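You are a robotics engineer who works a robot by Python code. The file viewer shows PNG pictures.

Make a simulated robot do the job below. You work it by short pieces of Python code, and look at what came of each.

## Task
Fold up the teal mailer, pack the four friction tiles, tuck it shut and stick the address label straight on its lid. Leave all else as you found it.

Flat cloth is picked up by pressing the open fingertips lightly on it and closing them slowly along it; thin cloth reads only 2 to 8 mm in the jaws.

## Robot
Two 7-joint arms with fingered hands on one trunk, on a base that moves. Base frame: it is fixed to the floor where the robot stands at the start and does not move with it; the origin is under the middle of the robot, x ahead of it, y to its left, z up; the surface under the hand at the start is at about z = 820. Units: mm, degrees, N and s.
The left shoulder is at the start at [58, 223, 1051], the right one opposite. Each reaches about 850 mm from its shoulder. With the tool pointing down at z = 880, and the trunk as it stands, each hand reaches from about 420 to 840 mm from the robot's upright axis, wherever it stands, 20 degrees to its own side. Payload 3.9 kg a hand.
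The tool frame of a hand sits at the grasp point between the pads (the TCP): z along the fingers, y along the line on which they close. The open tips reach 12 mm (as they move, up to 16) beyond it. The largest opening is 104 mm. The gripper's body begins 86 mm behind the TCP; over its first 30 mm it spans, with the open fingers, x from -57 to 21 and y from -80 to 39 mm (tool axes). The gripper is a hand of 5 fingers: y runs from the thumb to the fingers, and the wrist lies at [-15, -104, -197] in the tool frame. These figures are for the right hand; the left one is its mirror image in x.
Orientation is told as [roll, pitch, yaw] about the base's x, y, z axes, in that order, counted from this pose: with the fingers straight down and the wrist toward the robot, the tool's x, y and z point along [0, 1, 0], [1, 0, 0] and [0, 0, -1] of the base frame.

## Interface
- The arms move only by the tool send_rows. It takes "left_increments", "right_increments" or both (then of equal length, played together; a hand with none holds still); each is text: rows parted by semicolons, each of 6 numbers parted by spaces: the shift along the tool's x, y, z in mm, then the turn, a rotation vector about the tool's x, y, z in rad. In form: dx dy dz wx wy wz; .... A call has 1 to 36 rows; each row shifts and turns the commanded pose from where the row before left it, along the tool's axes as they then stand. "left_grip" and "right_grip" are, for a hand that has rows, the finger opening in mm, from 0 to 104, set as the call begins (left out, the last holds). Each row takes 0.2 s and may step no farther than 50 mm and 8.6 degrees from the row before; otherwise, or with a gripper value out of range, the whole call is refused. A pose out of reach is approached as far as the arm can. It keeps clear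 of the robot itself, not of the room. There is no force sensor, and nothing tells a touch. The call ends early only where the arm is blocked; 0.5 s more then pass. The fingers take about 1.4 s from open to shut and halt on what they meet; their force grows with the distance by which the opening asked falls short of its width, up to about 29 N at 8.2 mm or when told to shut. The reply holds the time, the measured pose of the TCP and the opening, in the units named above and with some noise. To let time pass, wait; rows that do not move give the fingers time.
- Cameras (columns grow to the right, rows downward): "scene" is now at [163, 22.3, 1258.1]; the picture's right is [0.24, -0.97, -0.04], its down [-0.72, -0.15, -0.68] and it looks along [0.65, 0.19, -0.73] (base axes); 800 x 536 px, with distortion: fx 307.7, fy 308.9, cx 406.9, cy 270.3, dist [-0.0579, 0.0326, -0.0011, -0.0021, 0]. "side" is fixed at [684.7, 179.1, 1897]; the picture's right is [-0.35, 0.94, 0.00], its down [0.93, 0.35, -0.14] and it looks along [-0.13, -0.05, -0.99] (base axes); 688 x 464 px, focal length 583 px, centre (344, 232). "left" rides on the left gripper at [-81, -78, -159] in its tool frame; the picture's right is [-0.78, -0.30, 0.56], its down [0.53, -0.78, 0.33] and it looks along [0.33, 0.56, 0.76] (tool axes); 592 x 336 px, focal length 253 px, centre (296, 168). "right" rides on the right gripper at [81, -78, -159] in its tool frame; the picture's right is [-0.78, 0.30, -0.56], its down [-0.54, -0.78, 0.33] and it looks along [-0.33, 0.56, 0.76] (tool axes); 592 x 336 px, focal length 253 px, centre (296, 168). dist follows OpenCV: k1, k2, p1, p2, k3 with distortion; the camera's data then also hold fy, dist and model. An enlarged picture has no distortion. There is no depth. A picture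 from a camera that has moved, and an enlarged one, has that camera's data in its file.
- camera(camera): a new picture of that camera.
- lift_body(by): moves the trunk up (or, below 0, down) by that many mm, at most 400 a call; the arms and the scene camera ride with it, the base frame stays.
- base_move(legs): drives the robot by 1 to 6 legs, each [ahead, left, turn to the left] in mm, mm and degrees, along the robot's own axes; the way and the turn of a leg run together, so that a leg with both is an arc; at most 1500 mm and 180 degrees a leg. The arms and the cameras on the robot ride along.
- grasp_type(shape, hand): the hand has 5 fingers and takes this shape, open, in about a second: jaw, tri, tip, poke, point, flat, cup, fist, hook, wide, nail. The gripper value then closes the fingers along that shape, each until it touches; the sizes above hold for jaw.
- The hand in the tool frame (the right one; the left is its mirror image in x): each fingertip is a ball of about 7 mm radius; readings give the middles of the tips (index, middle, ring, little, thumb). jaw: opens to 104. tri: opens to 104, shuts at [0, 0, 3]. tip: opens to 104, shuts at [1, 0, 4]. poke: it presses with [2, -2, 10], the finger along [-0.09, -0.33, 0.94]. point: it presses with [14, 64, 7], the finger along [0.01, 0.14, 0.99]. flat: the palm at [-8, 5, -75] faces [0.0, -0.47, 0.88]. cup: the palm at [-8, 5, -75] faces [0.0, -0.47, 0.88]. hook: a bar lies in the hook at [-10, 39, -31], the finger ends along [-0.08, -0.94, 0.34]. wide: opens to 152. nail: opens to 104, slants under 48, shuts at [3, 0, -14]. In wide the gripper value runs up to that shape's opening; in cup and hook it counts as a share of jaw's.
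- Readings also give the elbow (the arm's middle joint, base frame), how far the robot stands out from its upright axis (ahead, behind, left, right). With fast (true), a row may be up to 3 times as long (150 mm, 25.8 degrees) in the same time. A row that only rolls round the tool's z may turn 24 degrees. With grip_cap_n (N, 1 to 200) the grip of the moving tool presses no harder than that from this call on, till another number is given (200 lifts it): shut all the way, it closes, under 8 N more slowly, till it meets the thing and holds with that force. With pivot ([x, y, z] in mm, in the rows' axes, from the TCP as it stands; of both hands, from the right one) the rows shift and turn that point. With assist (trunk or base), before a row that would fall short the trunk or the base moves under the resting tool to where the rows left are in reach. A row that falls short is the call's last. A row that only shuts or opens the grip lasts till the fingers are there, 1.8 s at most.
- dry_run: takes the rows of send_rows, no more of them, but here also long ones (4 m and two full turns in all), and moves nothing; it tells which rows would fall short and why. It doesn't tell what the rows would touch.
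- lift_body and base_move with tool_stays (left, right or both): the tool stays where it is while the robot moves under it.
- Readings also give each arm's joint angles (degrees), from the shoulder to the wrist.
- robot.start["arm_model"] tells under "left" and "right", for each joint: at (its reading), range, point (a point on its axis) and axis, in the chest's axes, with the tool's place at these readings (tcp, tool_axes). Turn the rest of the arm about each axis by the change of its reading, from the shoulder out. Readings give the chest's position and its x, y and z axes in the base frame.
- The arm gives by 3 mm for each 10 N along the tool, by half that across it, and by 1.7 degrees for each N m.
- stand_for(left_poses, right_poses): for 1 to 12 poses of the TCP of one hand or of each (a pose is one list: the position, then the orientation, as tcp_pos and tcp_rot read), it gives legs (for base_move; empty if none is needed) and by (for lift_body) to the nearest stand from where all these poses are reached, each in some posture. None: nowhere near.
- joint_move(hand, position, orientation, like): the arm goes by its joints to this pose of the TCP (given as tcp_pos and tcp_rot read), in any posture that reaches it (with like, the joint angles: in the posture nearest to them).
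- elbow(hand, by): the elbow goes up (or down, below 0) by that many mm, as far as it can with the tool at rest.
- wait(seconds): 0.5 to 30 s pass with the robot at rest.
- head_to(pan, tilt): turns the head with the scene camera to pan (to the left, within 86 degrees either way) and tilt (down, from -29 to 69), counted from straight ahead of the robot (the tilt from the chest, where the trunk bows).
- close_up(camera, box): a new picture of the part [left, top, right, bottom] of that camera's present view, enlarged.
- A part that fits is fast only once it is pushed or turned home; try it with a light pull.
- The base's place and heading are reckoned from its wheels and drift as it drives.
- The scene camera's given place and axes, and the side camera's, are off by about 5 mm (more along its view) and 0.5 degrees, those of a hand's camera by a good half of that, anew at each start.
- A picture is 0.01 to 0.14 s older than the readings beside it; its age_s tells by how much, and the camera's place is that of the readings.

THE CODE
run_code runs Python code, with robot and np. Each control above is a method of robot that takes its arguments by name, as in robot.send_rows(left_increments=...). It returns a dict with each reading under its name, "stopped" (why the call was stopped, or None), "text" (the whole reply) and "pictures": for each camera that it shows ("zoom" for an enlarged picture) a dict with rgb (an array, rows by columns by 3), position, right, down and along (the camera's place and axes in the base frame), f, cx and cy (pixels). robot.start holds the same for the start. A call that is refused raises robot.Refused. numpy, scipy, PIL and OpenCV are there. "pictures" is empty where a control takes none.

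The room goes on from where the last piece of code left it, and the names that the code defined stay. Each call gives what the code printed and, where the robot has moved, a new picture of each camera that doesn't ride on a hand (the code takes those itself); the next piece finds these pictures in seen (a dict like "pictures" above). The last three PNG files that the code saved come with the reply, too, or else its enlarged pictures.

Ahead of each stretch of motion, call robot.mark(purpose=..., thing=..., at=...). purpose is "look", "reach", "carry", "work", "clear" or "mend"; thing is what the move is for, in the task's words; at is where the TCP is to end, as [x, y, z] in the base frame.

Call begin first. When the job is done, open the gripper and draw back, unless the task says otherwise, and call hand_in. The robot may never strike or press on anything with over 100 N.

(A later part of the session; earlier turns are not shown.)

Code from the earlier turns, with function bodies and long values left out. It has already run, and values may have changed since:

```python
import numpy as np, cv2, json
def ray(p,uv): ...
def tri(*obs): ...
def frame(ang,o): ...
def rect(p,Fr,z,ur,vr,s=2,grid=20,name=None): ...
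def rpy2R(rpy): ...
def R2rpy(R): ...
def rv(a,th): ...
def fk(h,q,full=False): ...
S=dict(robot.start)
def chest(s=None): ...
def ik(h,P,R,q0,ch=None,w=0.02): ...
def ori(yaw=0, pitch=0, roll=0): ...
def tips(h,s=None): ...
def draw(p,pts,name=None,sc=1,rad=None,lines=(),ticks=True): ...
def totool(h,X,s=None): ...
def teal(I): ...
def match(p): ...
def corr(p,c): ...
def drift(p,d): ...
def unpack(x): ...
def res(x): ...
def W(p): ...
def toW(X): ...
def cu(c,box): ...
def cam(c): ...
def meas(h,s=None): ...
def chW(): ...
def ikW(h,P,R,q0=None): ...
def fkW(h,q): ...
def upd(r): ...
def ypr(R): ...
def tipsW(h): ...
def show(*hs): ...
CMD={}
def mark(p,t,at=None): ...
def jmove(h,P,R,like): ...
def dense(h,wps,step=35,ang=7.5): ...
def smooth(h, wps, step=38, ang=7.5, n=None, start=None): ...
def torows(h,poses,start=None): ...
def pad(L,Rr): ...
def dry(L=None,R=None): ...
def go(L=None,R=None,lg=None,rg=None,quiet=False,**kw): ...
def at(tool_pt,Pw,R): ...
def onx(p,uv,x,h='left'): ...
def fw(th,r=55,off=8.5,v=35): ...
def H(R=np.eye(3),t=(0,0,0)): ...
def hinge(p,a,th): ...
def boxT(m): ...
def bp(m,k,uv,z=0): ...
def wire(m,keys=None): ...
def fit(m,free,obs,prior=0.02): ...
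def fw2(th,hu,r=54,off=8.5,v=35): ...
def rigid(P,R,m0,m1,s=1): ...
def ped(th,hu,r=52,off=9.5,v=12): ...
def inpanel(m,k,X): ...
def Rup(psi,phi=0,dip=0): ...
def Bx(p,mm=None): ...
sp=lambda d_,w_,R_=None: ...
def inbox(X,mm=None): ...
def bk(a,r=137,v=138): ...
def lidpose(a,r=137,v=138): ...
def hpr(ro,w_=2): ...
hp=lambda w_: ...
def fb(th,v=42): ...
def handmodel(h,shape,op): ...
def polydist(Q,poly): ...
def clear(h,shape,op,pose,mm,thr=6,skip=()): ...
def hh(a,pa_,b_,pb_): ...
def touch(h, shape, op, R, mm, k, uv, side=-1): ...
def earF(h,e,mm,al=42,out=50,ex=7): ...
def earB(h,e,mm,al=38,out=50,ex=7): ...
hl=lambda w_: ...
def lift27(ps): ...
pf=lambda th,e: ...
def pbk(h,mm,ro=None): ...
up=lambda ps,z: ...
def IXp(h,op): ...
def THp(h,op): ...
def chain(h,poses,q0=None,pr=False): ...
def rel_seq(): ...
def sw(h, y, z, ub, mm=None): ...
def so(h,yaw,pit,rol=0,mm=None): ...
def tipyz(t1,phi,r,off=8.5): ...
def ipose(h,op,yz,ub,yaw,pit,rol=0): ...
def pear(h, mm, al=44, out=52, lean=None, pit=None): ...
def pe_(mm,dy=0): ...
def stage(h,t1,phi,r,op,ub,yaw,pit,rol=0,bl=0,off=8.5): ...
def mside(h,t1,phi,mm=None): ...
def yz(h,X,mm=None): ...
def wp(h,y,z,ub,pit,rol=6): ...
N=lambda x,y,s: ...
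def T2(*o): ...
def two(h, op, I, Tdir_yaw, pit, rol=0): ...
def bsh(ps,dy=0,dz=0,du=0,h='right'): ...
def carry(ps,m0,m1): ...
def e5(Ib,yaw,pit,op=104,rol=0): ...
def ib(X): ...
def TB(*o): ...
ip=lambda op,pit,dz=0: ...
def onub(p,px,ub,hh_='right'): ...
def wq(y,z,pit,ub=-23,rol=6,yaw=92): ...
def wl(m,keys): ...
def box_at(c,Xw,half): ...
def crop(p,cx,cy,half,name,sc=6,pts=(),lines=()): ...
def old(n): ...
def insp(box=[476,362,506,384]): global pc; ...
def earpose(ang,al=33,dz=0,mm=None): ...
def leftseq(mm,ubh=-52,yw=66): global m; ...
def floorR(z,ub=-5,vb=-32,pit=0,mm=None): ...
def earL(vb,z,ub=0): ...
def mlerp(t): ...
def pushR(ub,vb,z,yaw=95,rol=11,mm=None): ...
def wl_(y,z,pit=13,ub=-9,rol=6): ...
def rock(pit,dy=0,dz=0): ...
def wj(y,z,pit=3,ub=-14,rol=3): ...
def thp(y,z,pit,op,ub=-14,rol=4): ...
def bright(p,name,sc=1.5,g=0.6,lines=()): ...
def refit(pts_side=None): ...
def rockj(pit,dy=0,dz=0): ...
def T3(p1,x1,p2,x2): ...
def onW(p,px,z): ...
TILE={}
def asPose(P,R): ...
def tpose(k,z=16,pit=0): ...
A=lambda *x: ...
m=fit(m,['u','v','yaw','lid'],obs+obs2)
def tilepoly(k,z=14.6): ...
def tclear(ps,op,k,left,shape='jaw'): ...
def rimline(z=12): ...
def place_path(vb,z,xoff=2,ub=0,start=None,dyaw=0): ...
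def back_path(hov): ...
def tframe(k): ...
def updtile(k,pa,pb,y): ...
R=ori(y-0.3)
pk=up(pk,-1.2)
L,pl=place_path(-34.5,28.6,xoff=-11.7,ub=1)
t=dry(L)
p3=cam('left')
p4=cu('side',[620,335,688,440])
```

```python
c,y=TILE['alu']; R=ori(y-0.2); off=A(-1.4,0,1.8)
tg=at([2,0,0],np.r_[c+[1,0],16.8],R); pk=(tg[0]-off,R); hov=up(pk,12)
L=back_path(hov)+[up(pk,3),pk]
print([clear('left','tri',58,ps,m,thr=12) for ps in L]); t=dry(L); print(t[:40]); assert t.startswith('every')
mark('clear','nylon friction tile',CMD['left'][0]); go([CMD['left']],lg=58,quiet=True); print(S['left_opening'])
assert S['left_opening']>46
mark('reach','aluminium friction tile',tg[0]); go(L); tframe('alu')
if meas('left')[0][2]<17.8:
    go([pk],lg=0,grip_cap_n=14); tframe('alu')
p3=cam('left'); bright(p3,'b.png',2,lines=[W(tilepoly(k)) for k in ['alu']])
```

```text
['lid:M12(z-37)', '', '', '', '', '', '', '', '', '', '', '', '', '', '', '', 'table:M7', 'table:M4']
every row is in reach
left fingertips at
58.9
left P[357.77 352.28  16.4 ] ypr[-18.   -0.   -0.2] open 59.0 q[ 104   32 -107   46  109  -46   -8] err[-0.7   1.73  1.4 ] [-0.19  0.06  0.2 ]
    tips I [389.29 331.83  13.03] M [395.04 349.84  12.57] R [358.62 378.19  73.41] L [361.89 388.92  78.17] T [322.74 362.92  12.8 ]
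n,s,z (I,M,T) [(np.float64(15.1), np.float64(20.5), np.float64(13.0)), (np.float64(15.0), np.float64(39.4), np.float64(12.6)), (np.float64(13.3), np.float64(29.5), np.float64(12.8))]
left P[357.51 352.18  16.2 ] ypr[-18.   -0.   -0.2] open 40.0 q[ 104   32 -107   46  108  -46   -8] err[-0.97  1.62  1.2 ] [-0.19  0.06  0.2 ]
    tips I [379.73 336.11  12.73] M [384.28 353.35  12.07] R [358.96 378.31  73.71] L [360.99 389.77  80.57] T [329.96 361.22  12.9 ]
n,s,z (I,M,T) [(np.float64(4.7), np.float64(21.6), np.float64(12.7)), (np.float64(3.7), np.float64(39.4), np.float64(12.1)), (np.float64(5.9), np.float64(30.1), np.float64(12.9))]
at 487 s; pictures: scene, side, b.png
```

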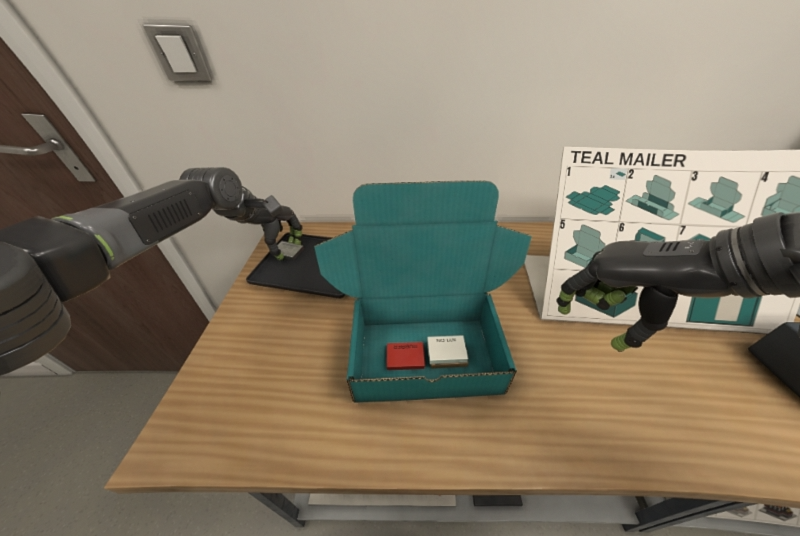

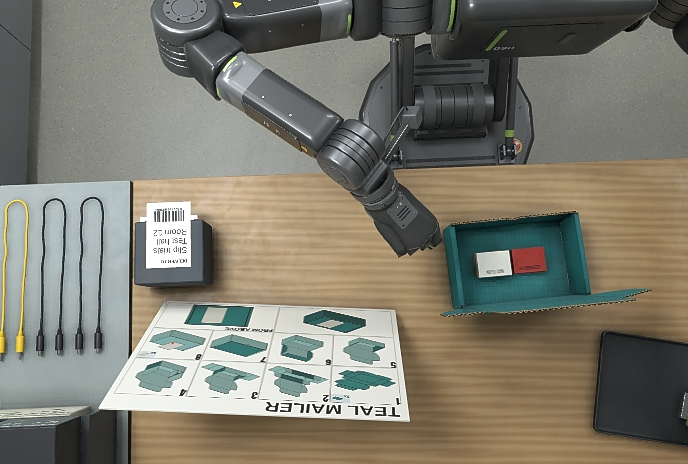

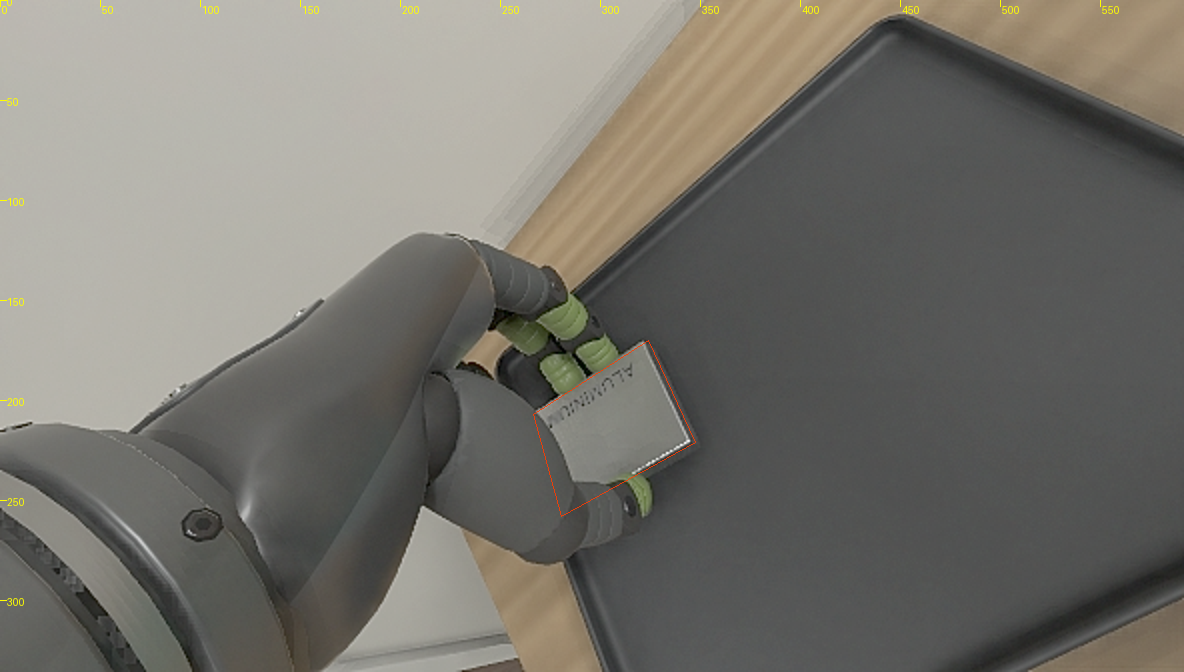

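```python
L,pl=place_path(35.8,28.3,xoff=0.5,ub=-0.5,dyaw=-0.4)
print([clear('left','tri',45,ps,m,thr=15) for ps in L]); t=dry(L); print(t[:40]); assert t.startswith('every')
mark('carry','aluminium friction tile',pl[0]); go(L)
p3=cam('left'); bright(p3,'b.png',2)
p5=cu('scene',[545,140,800,335]); bright(p5,'a.png',1.7)
```

```text
['', '', '', '', '', '', '', '', '', '', '', '', '', '', 'b:M15(z-36) lid:M15(z-36)', 'b:M15(z-36)']
every row is in reach
left fingertips at
left P[79.23 73.65 30.1 ] ypr[ 3.  -0.1  0.1] open 39.1 q[ 127   15 -118  118   67  -70  112] err[-0.71 -0.55  1.8 ] [ 0.09  0.11 -0.1 ]
    tips I [105.73  66.63  26.54] M [103.8   84.36  25.97] R [74.04 98.6  96.85] L [ 71.4  108.97 101.17] T [50.26 72.24 26.85]
at 491 s; pictures: scene, side, b.png, a.png
```

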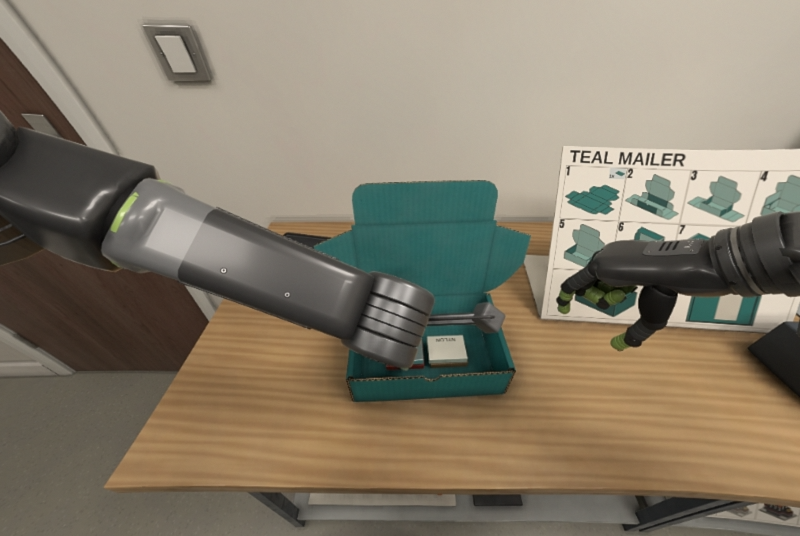

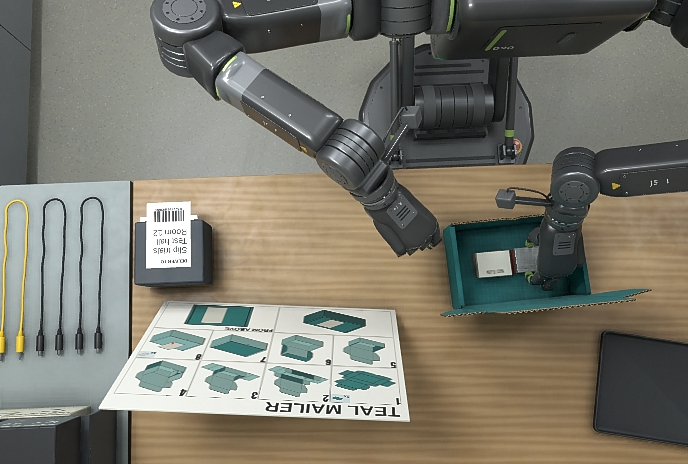

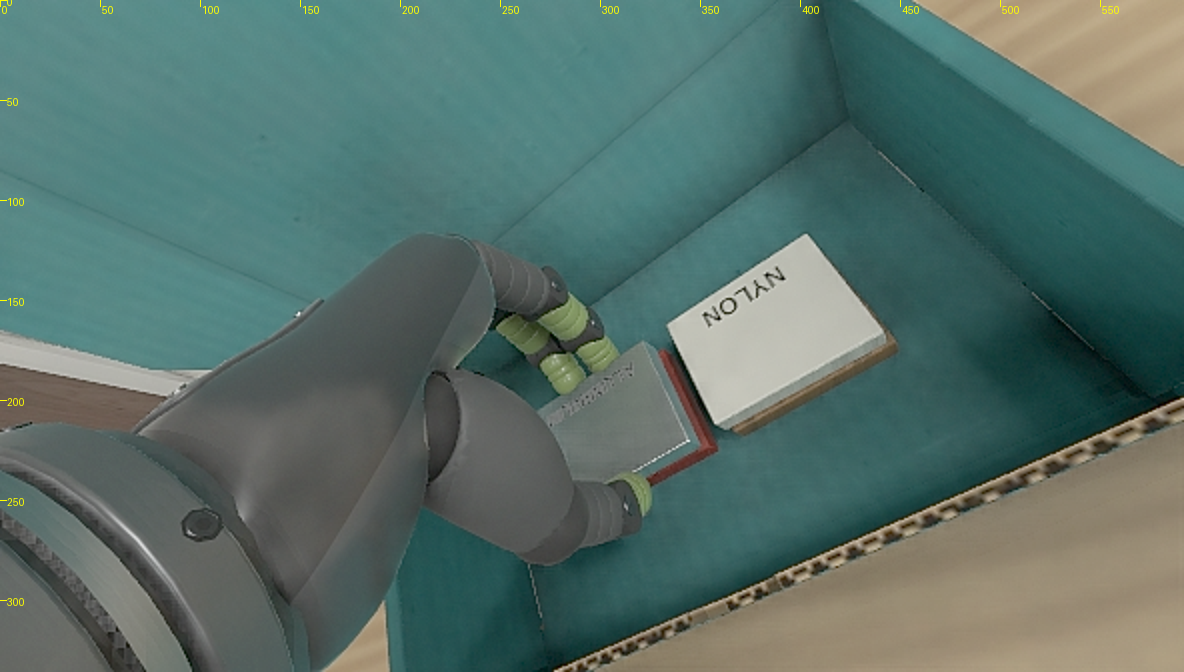

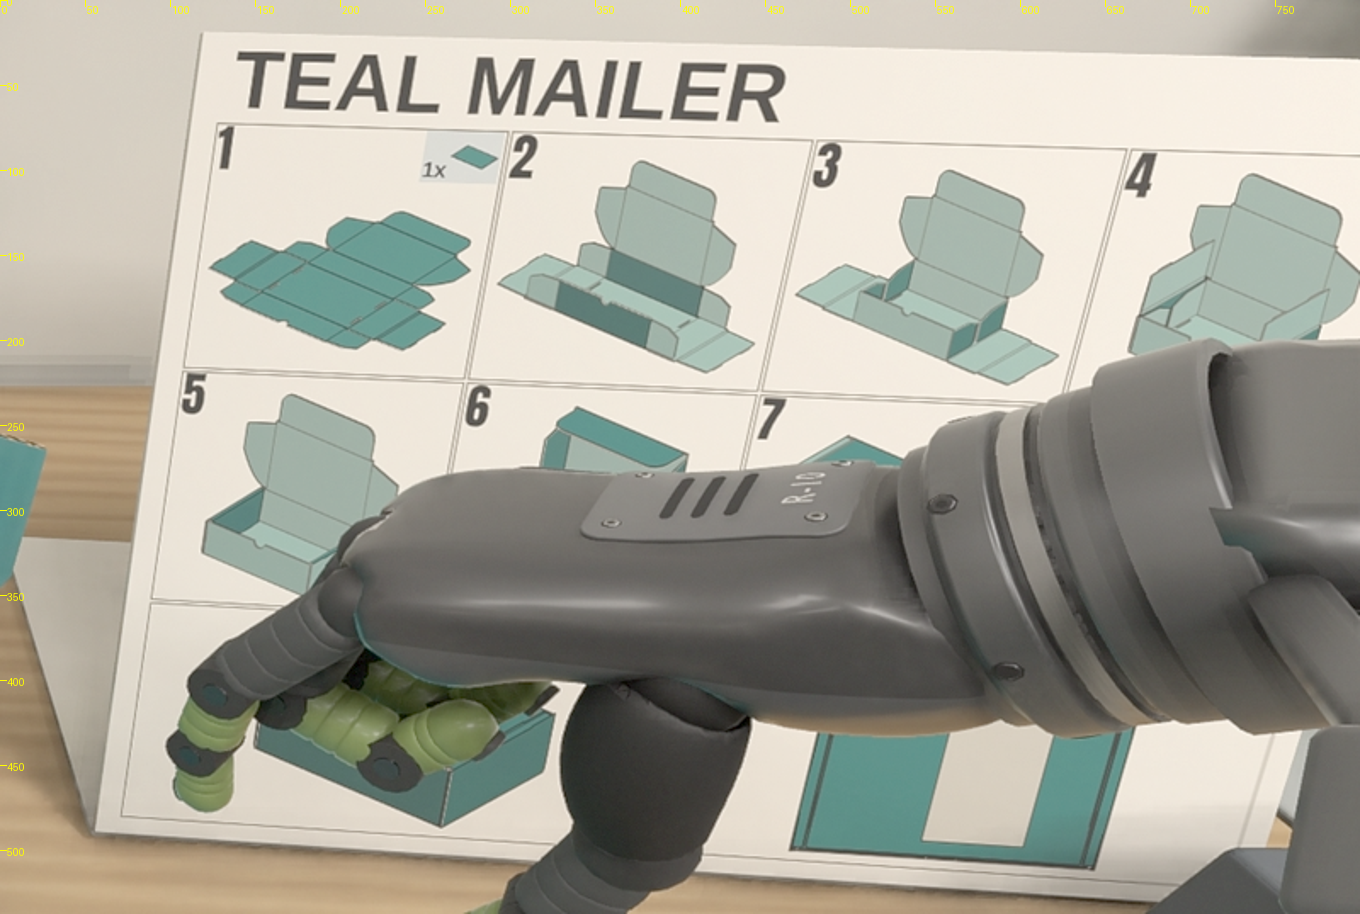

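```python
def tk(th,r=51,vb=25,mm=None,z=0):
    return bp({**(mm or m),'t':th},'t',(279+r,vb),z)
print('crease',ib(tk(0,0)),'tip',ib(tk(0,61)))
def tkpose(th,pit,r=51,mm=None): return at([0,0,3.5],tk(th,r,mm=mm),ori(m['yaw'],pit))
P,R=CMD['left']; P=P+[0,0,-1.5]; g0=tkpose(0,10)
wps=[(P+[-2,0,40],R),(Bx([-2,30,150]),ori(m['yaw'],4)),(Bx([18,26,270]),ori(m['yaw'],8)),(g0[0]+[-18,0,40],g0[1]),(g0[0]+[-3,0,22],g0[1]),g0]
L1=smooth('left',wps,step=44,start=(P,R))
for ps in L1: print(ib(ps[0]),clear('left','tri',56,ps,m,thr=15))
ths=np.array([5,14,24,34,44,54,64,74,84,92,96]); L2=[tkpose(th,10+th*0.66) for th in ths]
print(dry(L1+L2))
chain('left',L1[::3]+L2[::2],pr=True);
```

```text
crease [ 80.9  25.  207.8] tip [ 84.   25.  268.7]
[-2.  35.4 50.4] 
[-2.5 34.3 93.3] 
[ -2.2  30.8 136.1] 
[ -0.5  28.9 180.2] 
[  5.7  27.4 226. ] 
[ 16.   26.1 265. ] 
[ 46.1  26.3 295.7] 
[ 79.5  25.2 285.4] 
[ 82.9  25.  262.2] 
every row is in reach
left fingertips at the last pose, as now bent (base frame): [[515.0, 471.0, 1051.0], [507.0, 488.0, 1051.0], [432.0, 468.0, 1043.0], [422.0, 477.0, 1042.0], [496.0, 472.0, 999.0]]
[78. 74. 50.] [ 3.1 -0.   0. ] [ 129.   16. -116.  118.   70.  -71.  110.] 0.0
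[ 80.  68. 180.] [ 3.5   4.95 -0.  ] [ 141.   18. -106.  114.   83.  -77.   99.] 0.0
[127.  68. 296.] [3.5  9.27 0.  ] [ 146.   17. -101.   97.   89.  -81.   82.] 0.0
[159.  69. 262.] [ 3.5 13.3  0. ] [ 143.   17. -105.   99.   80.  -77.   86.] 0.0
[142.  68. 259.] [ 3.5  25.84 -0.  ] [ 145.   17. -107.  111.   66.  -79.  101.] 0.0
[126.  67. 249.] [ 3.5  39.04 -0.  ] [ 145.   15. -110.  122.   51.  -87.  116.] 0.0
[115.  66. 235.] [ 3.5  52.24  0.  ] [ 143.    8. -116.  129.   38. -100.  128.] 0.0
[108.  66. 217.] [ 3.5  65.44  0.  ] [ 139.   -1. -125.  131.   26. -115.  138.] 0.0
[108.  66. 206.] [ 3.5  73.36 -0.  ] [ 147.  -18. -138.  129.   36. -115.  161.] 0.0
at 491 s; pictures: scene, side
```

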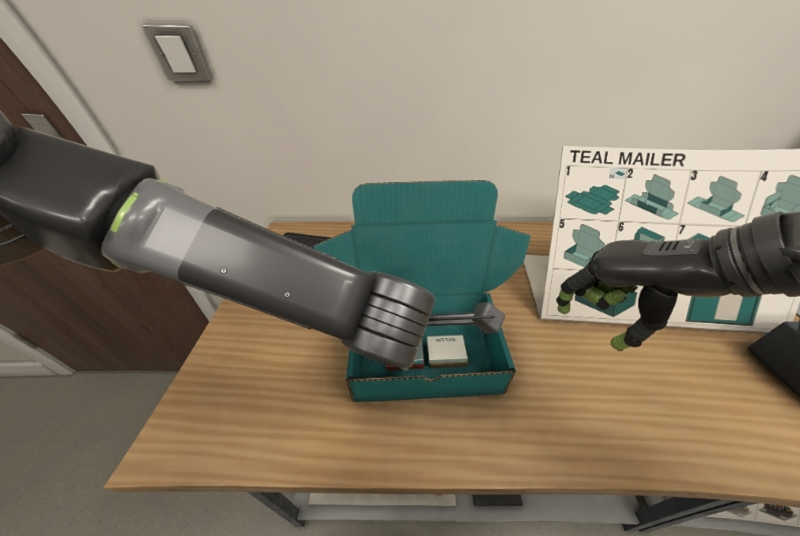

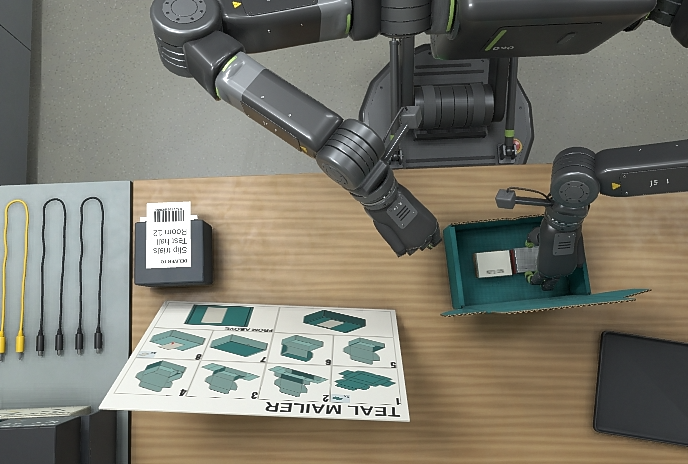

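```python
def tkpose(th,pit,r=50,mm=None,lam=22,vb=30): return at([2,0,3.5],tk(th,r,vb,mm=mm),ori(m['yaw'],pit)@rv([0,1,0],-lam))
g0=tkpose(0,10)
wps=[(P+[-2,0,40],R),(Bx([-2,36,150]),ori(m['yaw'],4,5)),(Bx([16,34,270]),ori(m['yaw'],8,17)),(g0[0]+[-18,3,42],g0[1]),(g0[0]+[-3,2,22],g0[1]),g0]
L1=smooth('left',wps,step=44,start=(P,R))
for ps in L1: print(ib(ps[0]),ypr(ps[1]),clear('left','tri',56,ps,m,thr=15))
L2=[tkpose(th,10+th*0.68) for th in ths]
for th,ps in zip(ths,L2): print(th,clear('left','tri',3,ps,{**m,'t':th},thr=8))
print(dry(L1+L2)[:100])
chain('left',L1[::3]+L2[::2],pr=True);
```

```text
[-1.9 35.4 48.6] [ 3.1 -0.   0. ] lid:M15(z-37)
[-2.5 35.5 88.4] [3.24 1.03 1.3 ] 
[ -2.2  35.9 128.2] [3.43 2.95 3.69] 
[ -1.2  35.9 169.4] [3.55 4.59 6.77] 
[  4.   35.2 217.4] [ 3.61  5.9  10.7 ] 
[ 11.6  34.4 257.4] [ 3.57  7.21 14.63] 
[ 18.7  33.9 274.3] [ 3.46  8.13 14.3 ] 
[ 25.1  33.8 283.8] [3.37 8.48 7.54] 
[ 31.7  34.  291.7] [3.33 8.83 0.78] 
[ 39.2  34.2 297.6] [ 3.33  9.18 -5.99] 
[ 48.4  34.2 301.6] [  3.37   9.54 -12.77] 
[ 60.   33.8 303.5] [  3.46   9.88 -19.55] 
[ 80.   31.6 283.3] [  3.5  10.  -22. ] 
[ 82.8  29.5 261.7] [  3.5  10.  -22. ] t:R10(z-38)
5 t:I-0
14 t:I-0
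24 t:I0
34 t:T0
44 t:T0
54 t:T0
64 t:M-0
74 t:M-0
84 t:M-1
92 t:M-1
96 t:M-1
every row is in reach
left fingertips at the last pose, as now bent (base frame): [[510.0, 473.0, 10
[78. 74. 49.] [ 3.1 -0.   0. ] [ 129.   16. -116.  118.   69.  -71.  110.] 0.0
[ 79.  75. 169.] [3.55 4.59 6.77] [ 141.   15. -107.  113.   84.  -81.   97.] 0.0
[ 99.  74. 274.] [ 3.46  8.13 14.3 ] [ 148.   11. -103.   98.   91.  -90.   80.] 0.0
[120.  76. 298.] [ 3.33  9.18 -5.99] [145.  23. -99. 101.  88. -78.  85.] 0.0
[161.  75. 283.] [  3.5  10.  -22. ] [137.  31. -98. 103.  81. -64.  89.] 0.0
[159.  73. 262.] [  3.5  13.4 -22. ] [ 136.   32. -100.  108.   73.  -62.   95.] 0.0
[142.  72. 258.] [  3.5   26.32 -22.  ] [ 135.   33. -101.  121.   53.  -66.  108.] 0.0
[126.  71. 249.] [  3.5   39.92 -22.  ] [ 132.   33. -103.  131.   31.  -76.  118.] 0.0
[115.  70. 234.] [  3.5   53.52 -22.  ] [ 127.   29. -110.  137.    9.  -88.  124.] 0.0
[109.  70. 217.] [  3.5   67.12 -22.  ] [ 121.   25. -120.  138.  -14. -100.  126.] 0.0
[108.  70. 206.] [  3.5   75.28 -22.  ] [ 118.   21. -127.  135.  -26. -106.  126.] 0.0
at 491 s; pictures: scene, side
```

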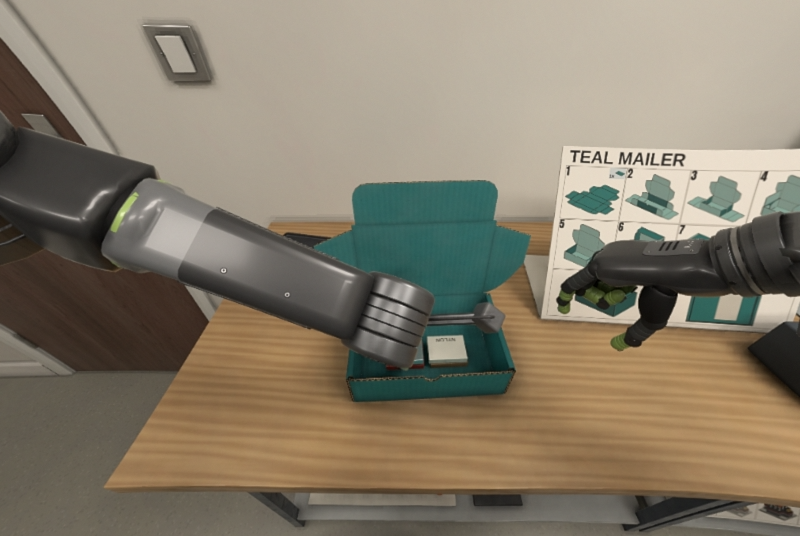

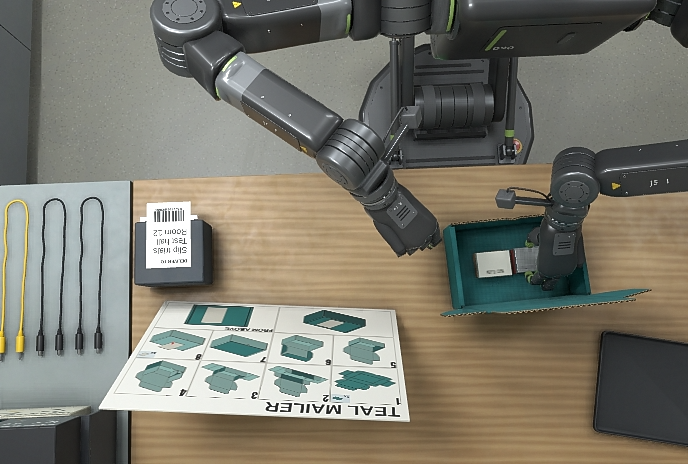

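```python
mark('clear','aluminium friction tile',P); go([(P,R)],quiet=True); go([(P,R)],lg=54,quiet=True); print(S['left_opening'])
wps=[(P+[-2,0,40],R),(Bx([-2,36,150]),ori(m['yaw'],4,-7)),(Bx([16,34,270]),ori(m['yaw'],8,-17)),(g0[0]+[-18,3,42],g0[1]),(g0[0]+[-3,2,22],g0[1]),g0]
L1=smooth('left',wps,step=44)
print([clear('left','tri',56,ps,m,thr=13) for ps in L1]); t=dry(L1+L2); print(t[:40]); assert t.startswith('every') and S['left_opening']>46
mark('reach','tuck flap of the teal mailer',g0[0]); go(L1)
p=cu('scene',[300,140,560,420]); bright(p,'a.png',1.6,lines=wire(m,['lid','t']))
p3=cam('left'); bright(p3,'b.png',2,lines=wire(m,['lid','t']))
```

```text
54.2
['', '', '', '', '', '', '', '', 't:R10(z-38)']
every row is in reach
left fingertips at
left P[163.63  70.82 262.7 ] ypr[  3.6  10.1 -22. ] open 54.0 q[ 138   30 -102  105   79  -61   92] err[ 0.22 -2.63  1.03] [ 0.01 -0.1   0.1 ]
    tips I [197.41  63.87 268.07] M [197.65  79.08 262.5 ] R [145.94 113.58 302.86] L [144.11 126.54 304.56] T [128.82  67.51 253.65]
at 495 s; pictures: scene, side, a.png, b.png
```

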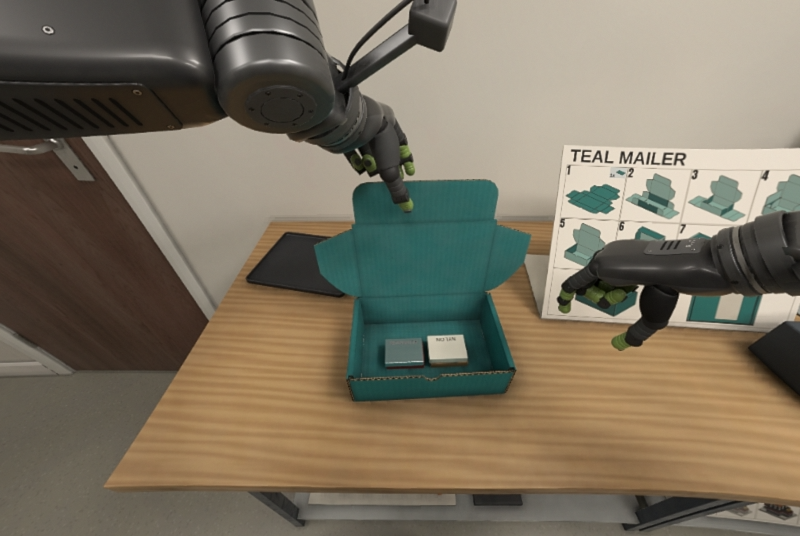

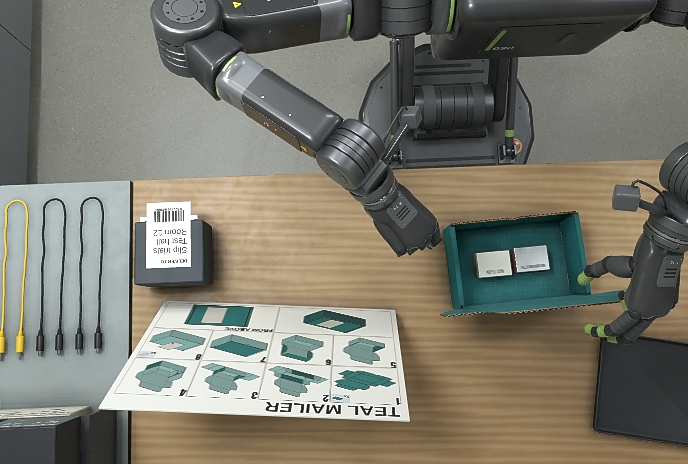

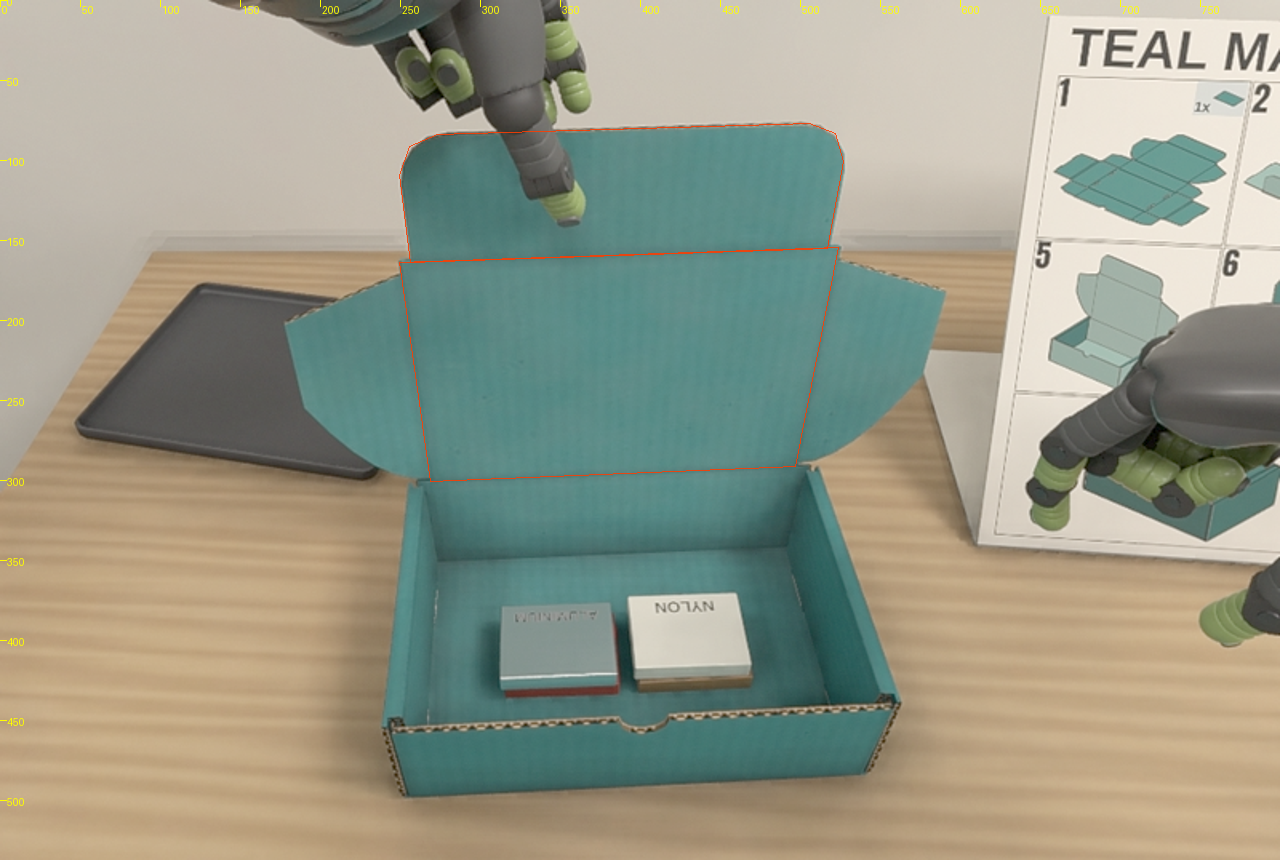

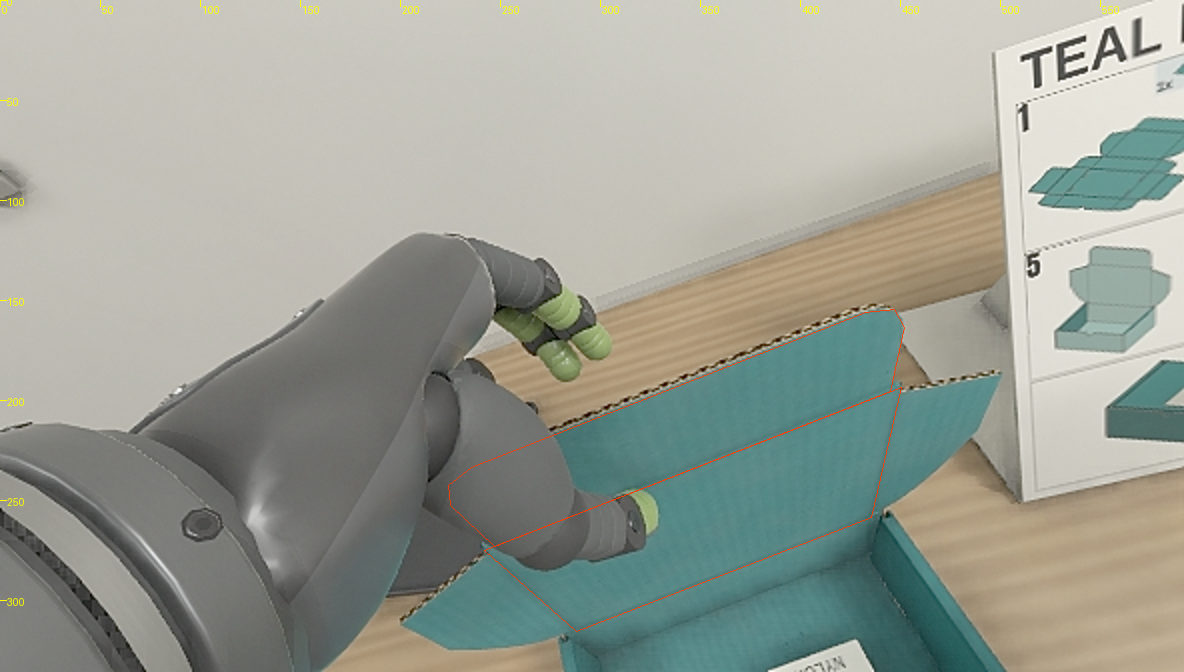

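```python
off=A(0,-2,1)
def tko(th,r=49): 
    ps=tkpose(th,10+th*0.68,r=r); return (ps[0]-off,ps[1])
mark('work','tuck flap of the teal mailer',tko(96)[0])
go([tko(0)],lg=0,grip_cap_n=10)
L2=[tko(th) for th in ths]
t=dry(L2); print(t[:40]); assert t.startswith('every')
go(L2[:5])
p=cu('scene',[300,140,560,420]); bright(p,'a.png',1.4,lines=wire({**m,'t':44},['lid','t']))
p3=cam('left'); bright(p3,'b.png',2,lines=wire({**m,'t':44},['lid','t']))
p3=cam('right'); bright(p3,'c.png',2,lines=wire({**m,'t':44},['lid','t']))
```

```text
left P[163.53  73.69 260.8 ] ypr[  3.6  10.  -22. ] open 39.1 q[ 138   30 -102  105   79  -61   92] err[ 0.17 -1.77  1.13] [0.  0.  0.1]
    tips I [190.08  66.38 264.03] M [188.83  82.66 258.39] R [145.91 116.45 300.99] L [144.08 129.4  302.69] T [136.63  70.81 252.25]
every row is in reach
left fingertips at
left P[126.21  70.07 250.4 ] ypr[  4.1  40.  -22.4] open 0.0 q[ 137   32 -108  131   33  -74  122] err[-0.66 -3.15  3.62] [-0.3  -0.1   0.34]
    tips I [132.89  60.86 255.69] M [133.92  77.62 247.9 ] R [ 89.37 112.44 279.7 ] L [ 87.14 124.41 280.23] T [121.74  68.34 242.79]
at 498 s; pictures: scene, side, a.png, b.png, c.png
```

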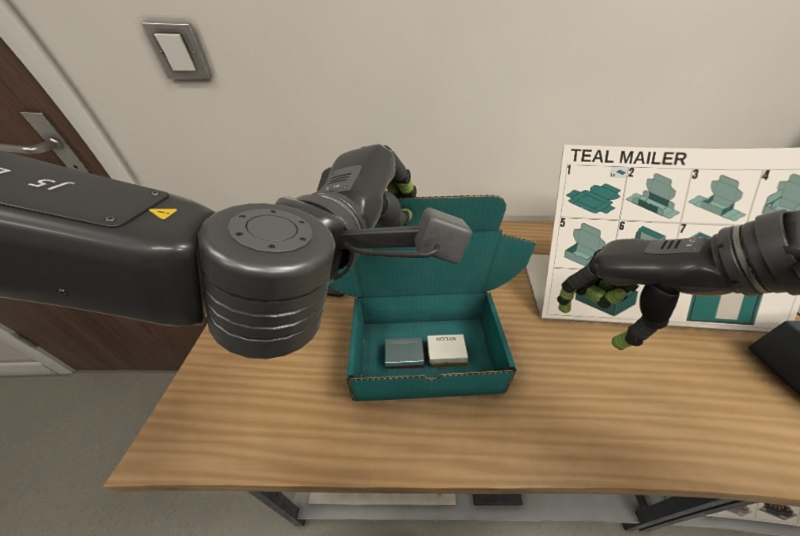

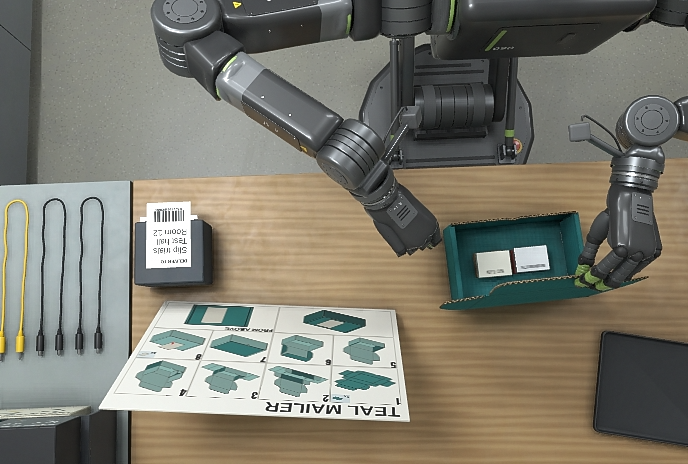

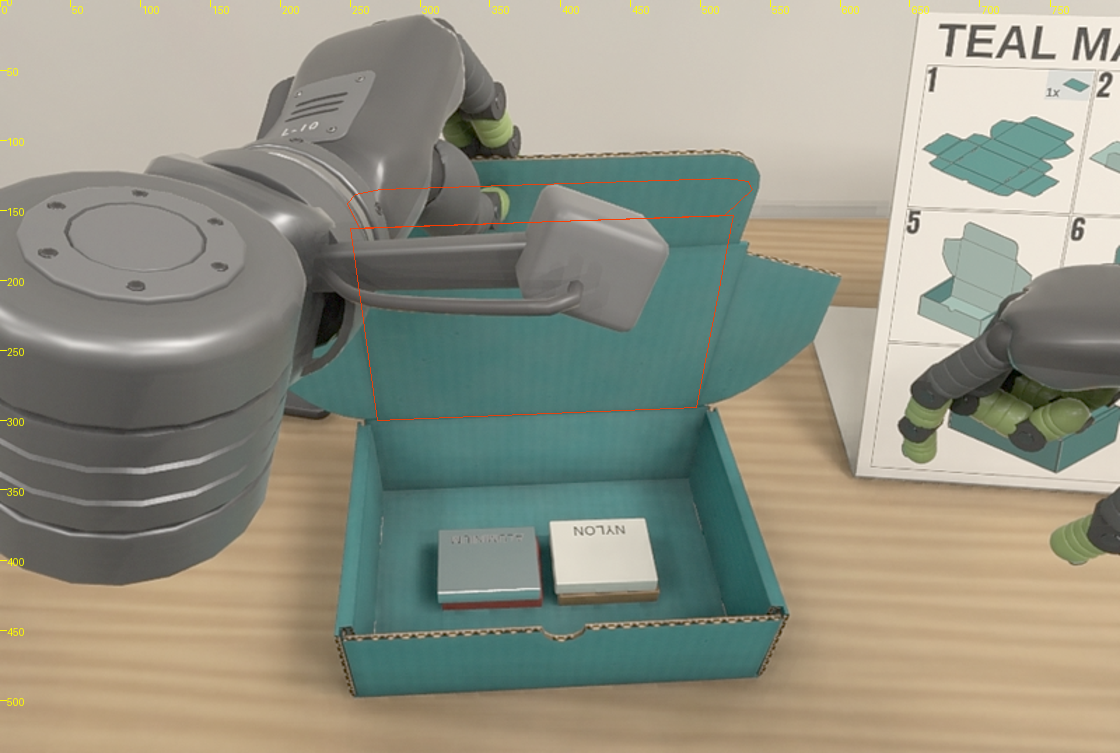

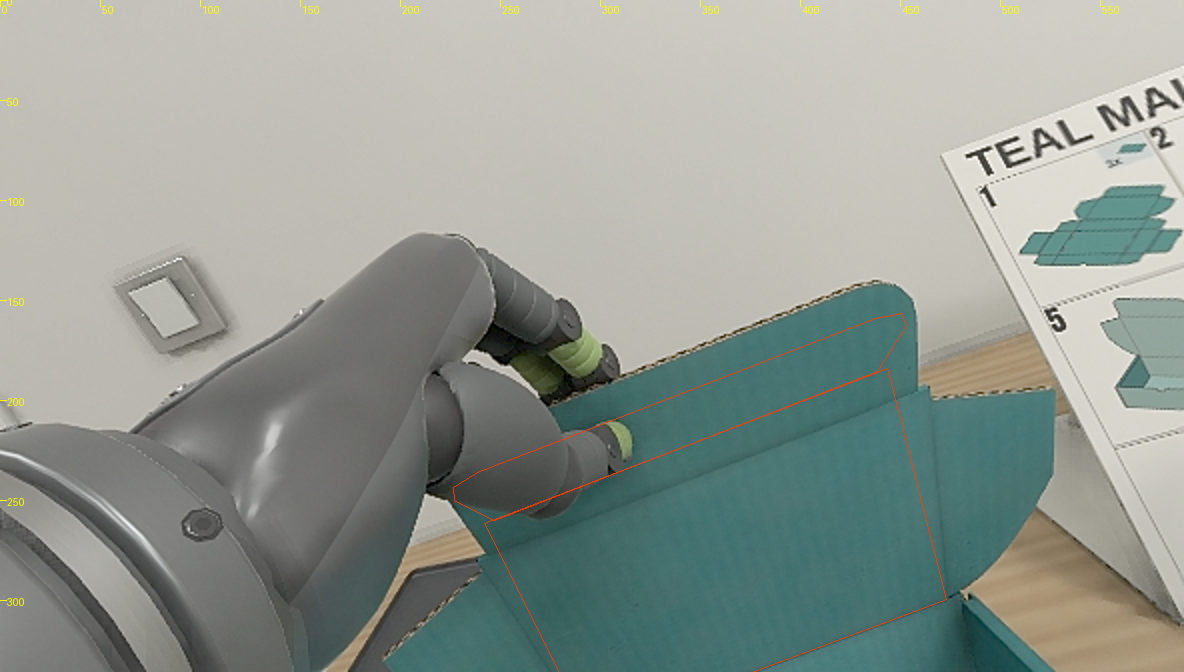

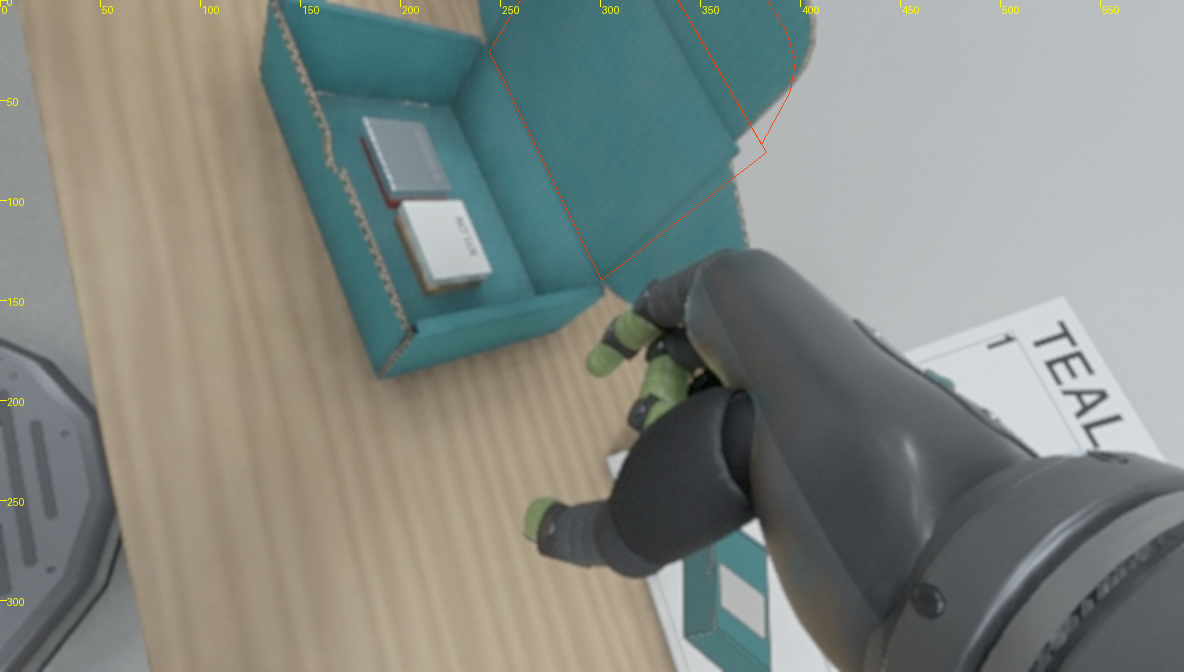

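```python
pl=cam('left')
obs=[(p,'lid',(279,-102),A(748,241)/1.4),(p,'wr',(252,-160),A(840,275)/1.4),(p,'t',(340,-79),A(724,152)/1.4),(pl,'lid',(279,-102),A(930,386)/2),(pl,'wr',(252,-160),A(1054,390)/2),(pl,'t',(340,-79),A(870,282)/2),(pl,'lid',(279,102),A(478,558)/2),(pl,'lid',(140,-102),A(948,600)/2)]
m2=fit(m,['lid','t'],obs)
T=boxT(m2)['t']; print((tipsW('left')[[0,1,4]]-T[:3,3])@T[:3,:3]-[279,0,0])
print(ib(bp(m2,'t',(279,30))),ib(bp(m,'t',(279,30))),ib(tipsW('left')[4]),ib(tipsW('left')[0]),ib(tipsW('left')[1]))
```

```text
{'lid': 8.4, 't': 7.1} res [1.08 0.73 2.93 2.7  0.36 2.29 0.71 0.99]
[[48.69 18.75 -5.96]
 [40.63 35.41 -6.09]
 [38.73 26.89  7.49]]
[ 57.4  30.  207. ] [ 80.9  30.  207.8] [ 40.9  26.9 242.8] [ 51.5  18.8 255.7] [ 53.6  35.4 247.9]
at 498 s; pictures: none, as the robot has not moved
```

```python
off=A(-0.3,-2.5,2)
seq=[(22,5.3,41),(38,2,43),(52,-0.5,47),(64,-1.3,54),(75,-1.3,61),(85,-1.3,68),(93,-1.3,73),(97,-1.3,75)]
L2=[]
for th,ld,pit in seq:
    ps=tkpose(th,pit,r=41.5,mm={**m,'lid':ld}); L2.append((ps[0]-off,ps[1]))
print([ib(x[0]) for x in L2]); t=dry(L2); print(t[:40]); assert t.startswith('every')
go(L2)
mm={**m,'t':97}
p=cu('scene',[300,140,560,420]); bright(p,'a.png',1.4,lines=wire(mm,['lid','t']))
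pl=cam('left'); bright(pl,'b.png',2,lines=wire(mm,['lid','t']))
p2=cu('side',[430,190,688,350]); bright(p2,'c.png',1.6,lines=wire(mm,['lid','t']))
```

```text
[array([ 44.8,  31.9, 246.1]), array([ 44.9,  31.9, 241.4]), array([ 44.8,  31.9, 235.3]), array([ 41.8,  31.9, 228.2]), array([ 38.4,  31.9, 220.5]), array([ 36.6,  31.9, 213. ]), array([ 36.1,  31.9, 206.9]), array([ 36.1,  31.9, 203.9])]
every row is in reach
left fingertips at
left P[113.58  70.71 208.8 ] ypr[  5.5  75.4 -24.2] open 0.0 q[ 118   22 -126  135  -26 -105  125] err[-3.14 -2.37  4.94] [-0.53 -0.44 -0.13]
    tips I [117.34  60.49 216.45] M [124.4   77.32 215.33] R [ 60.46 115.04 217.54] L [ 58.55 127.94 214.82] T [113.3   70.77 203.7 ]
at 500 s; pictures: scene, side, a.png, b.png, c.png
```

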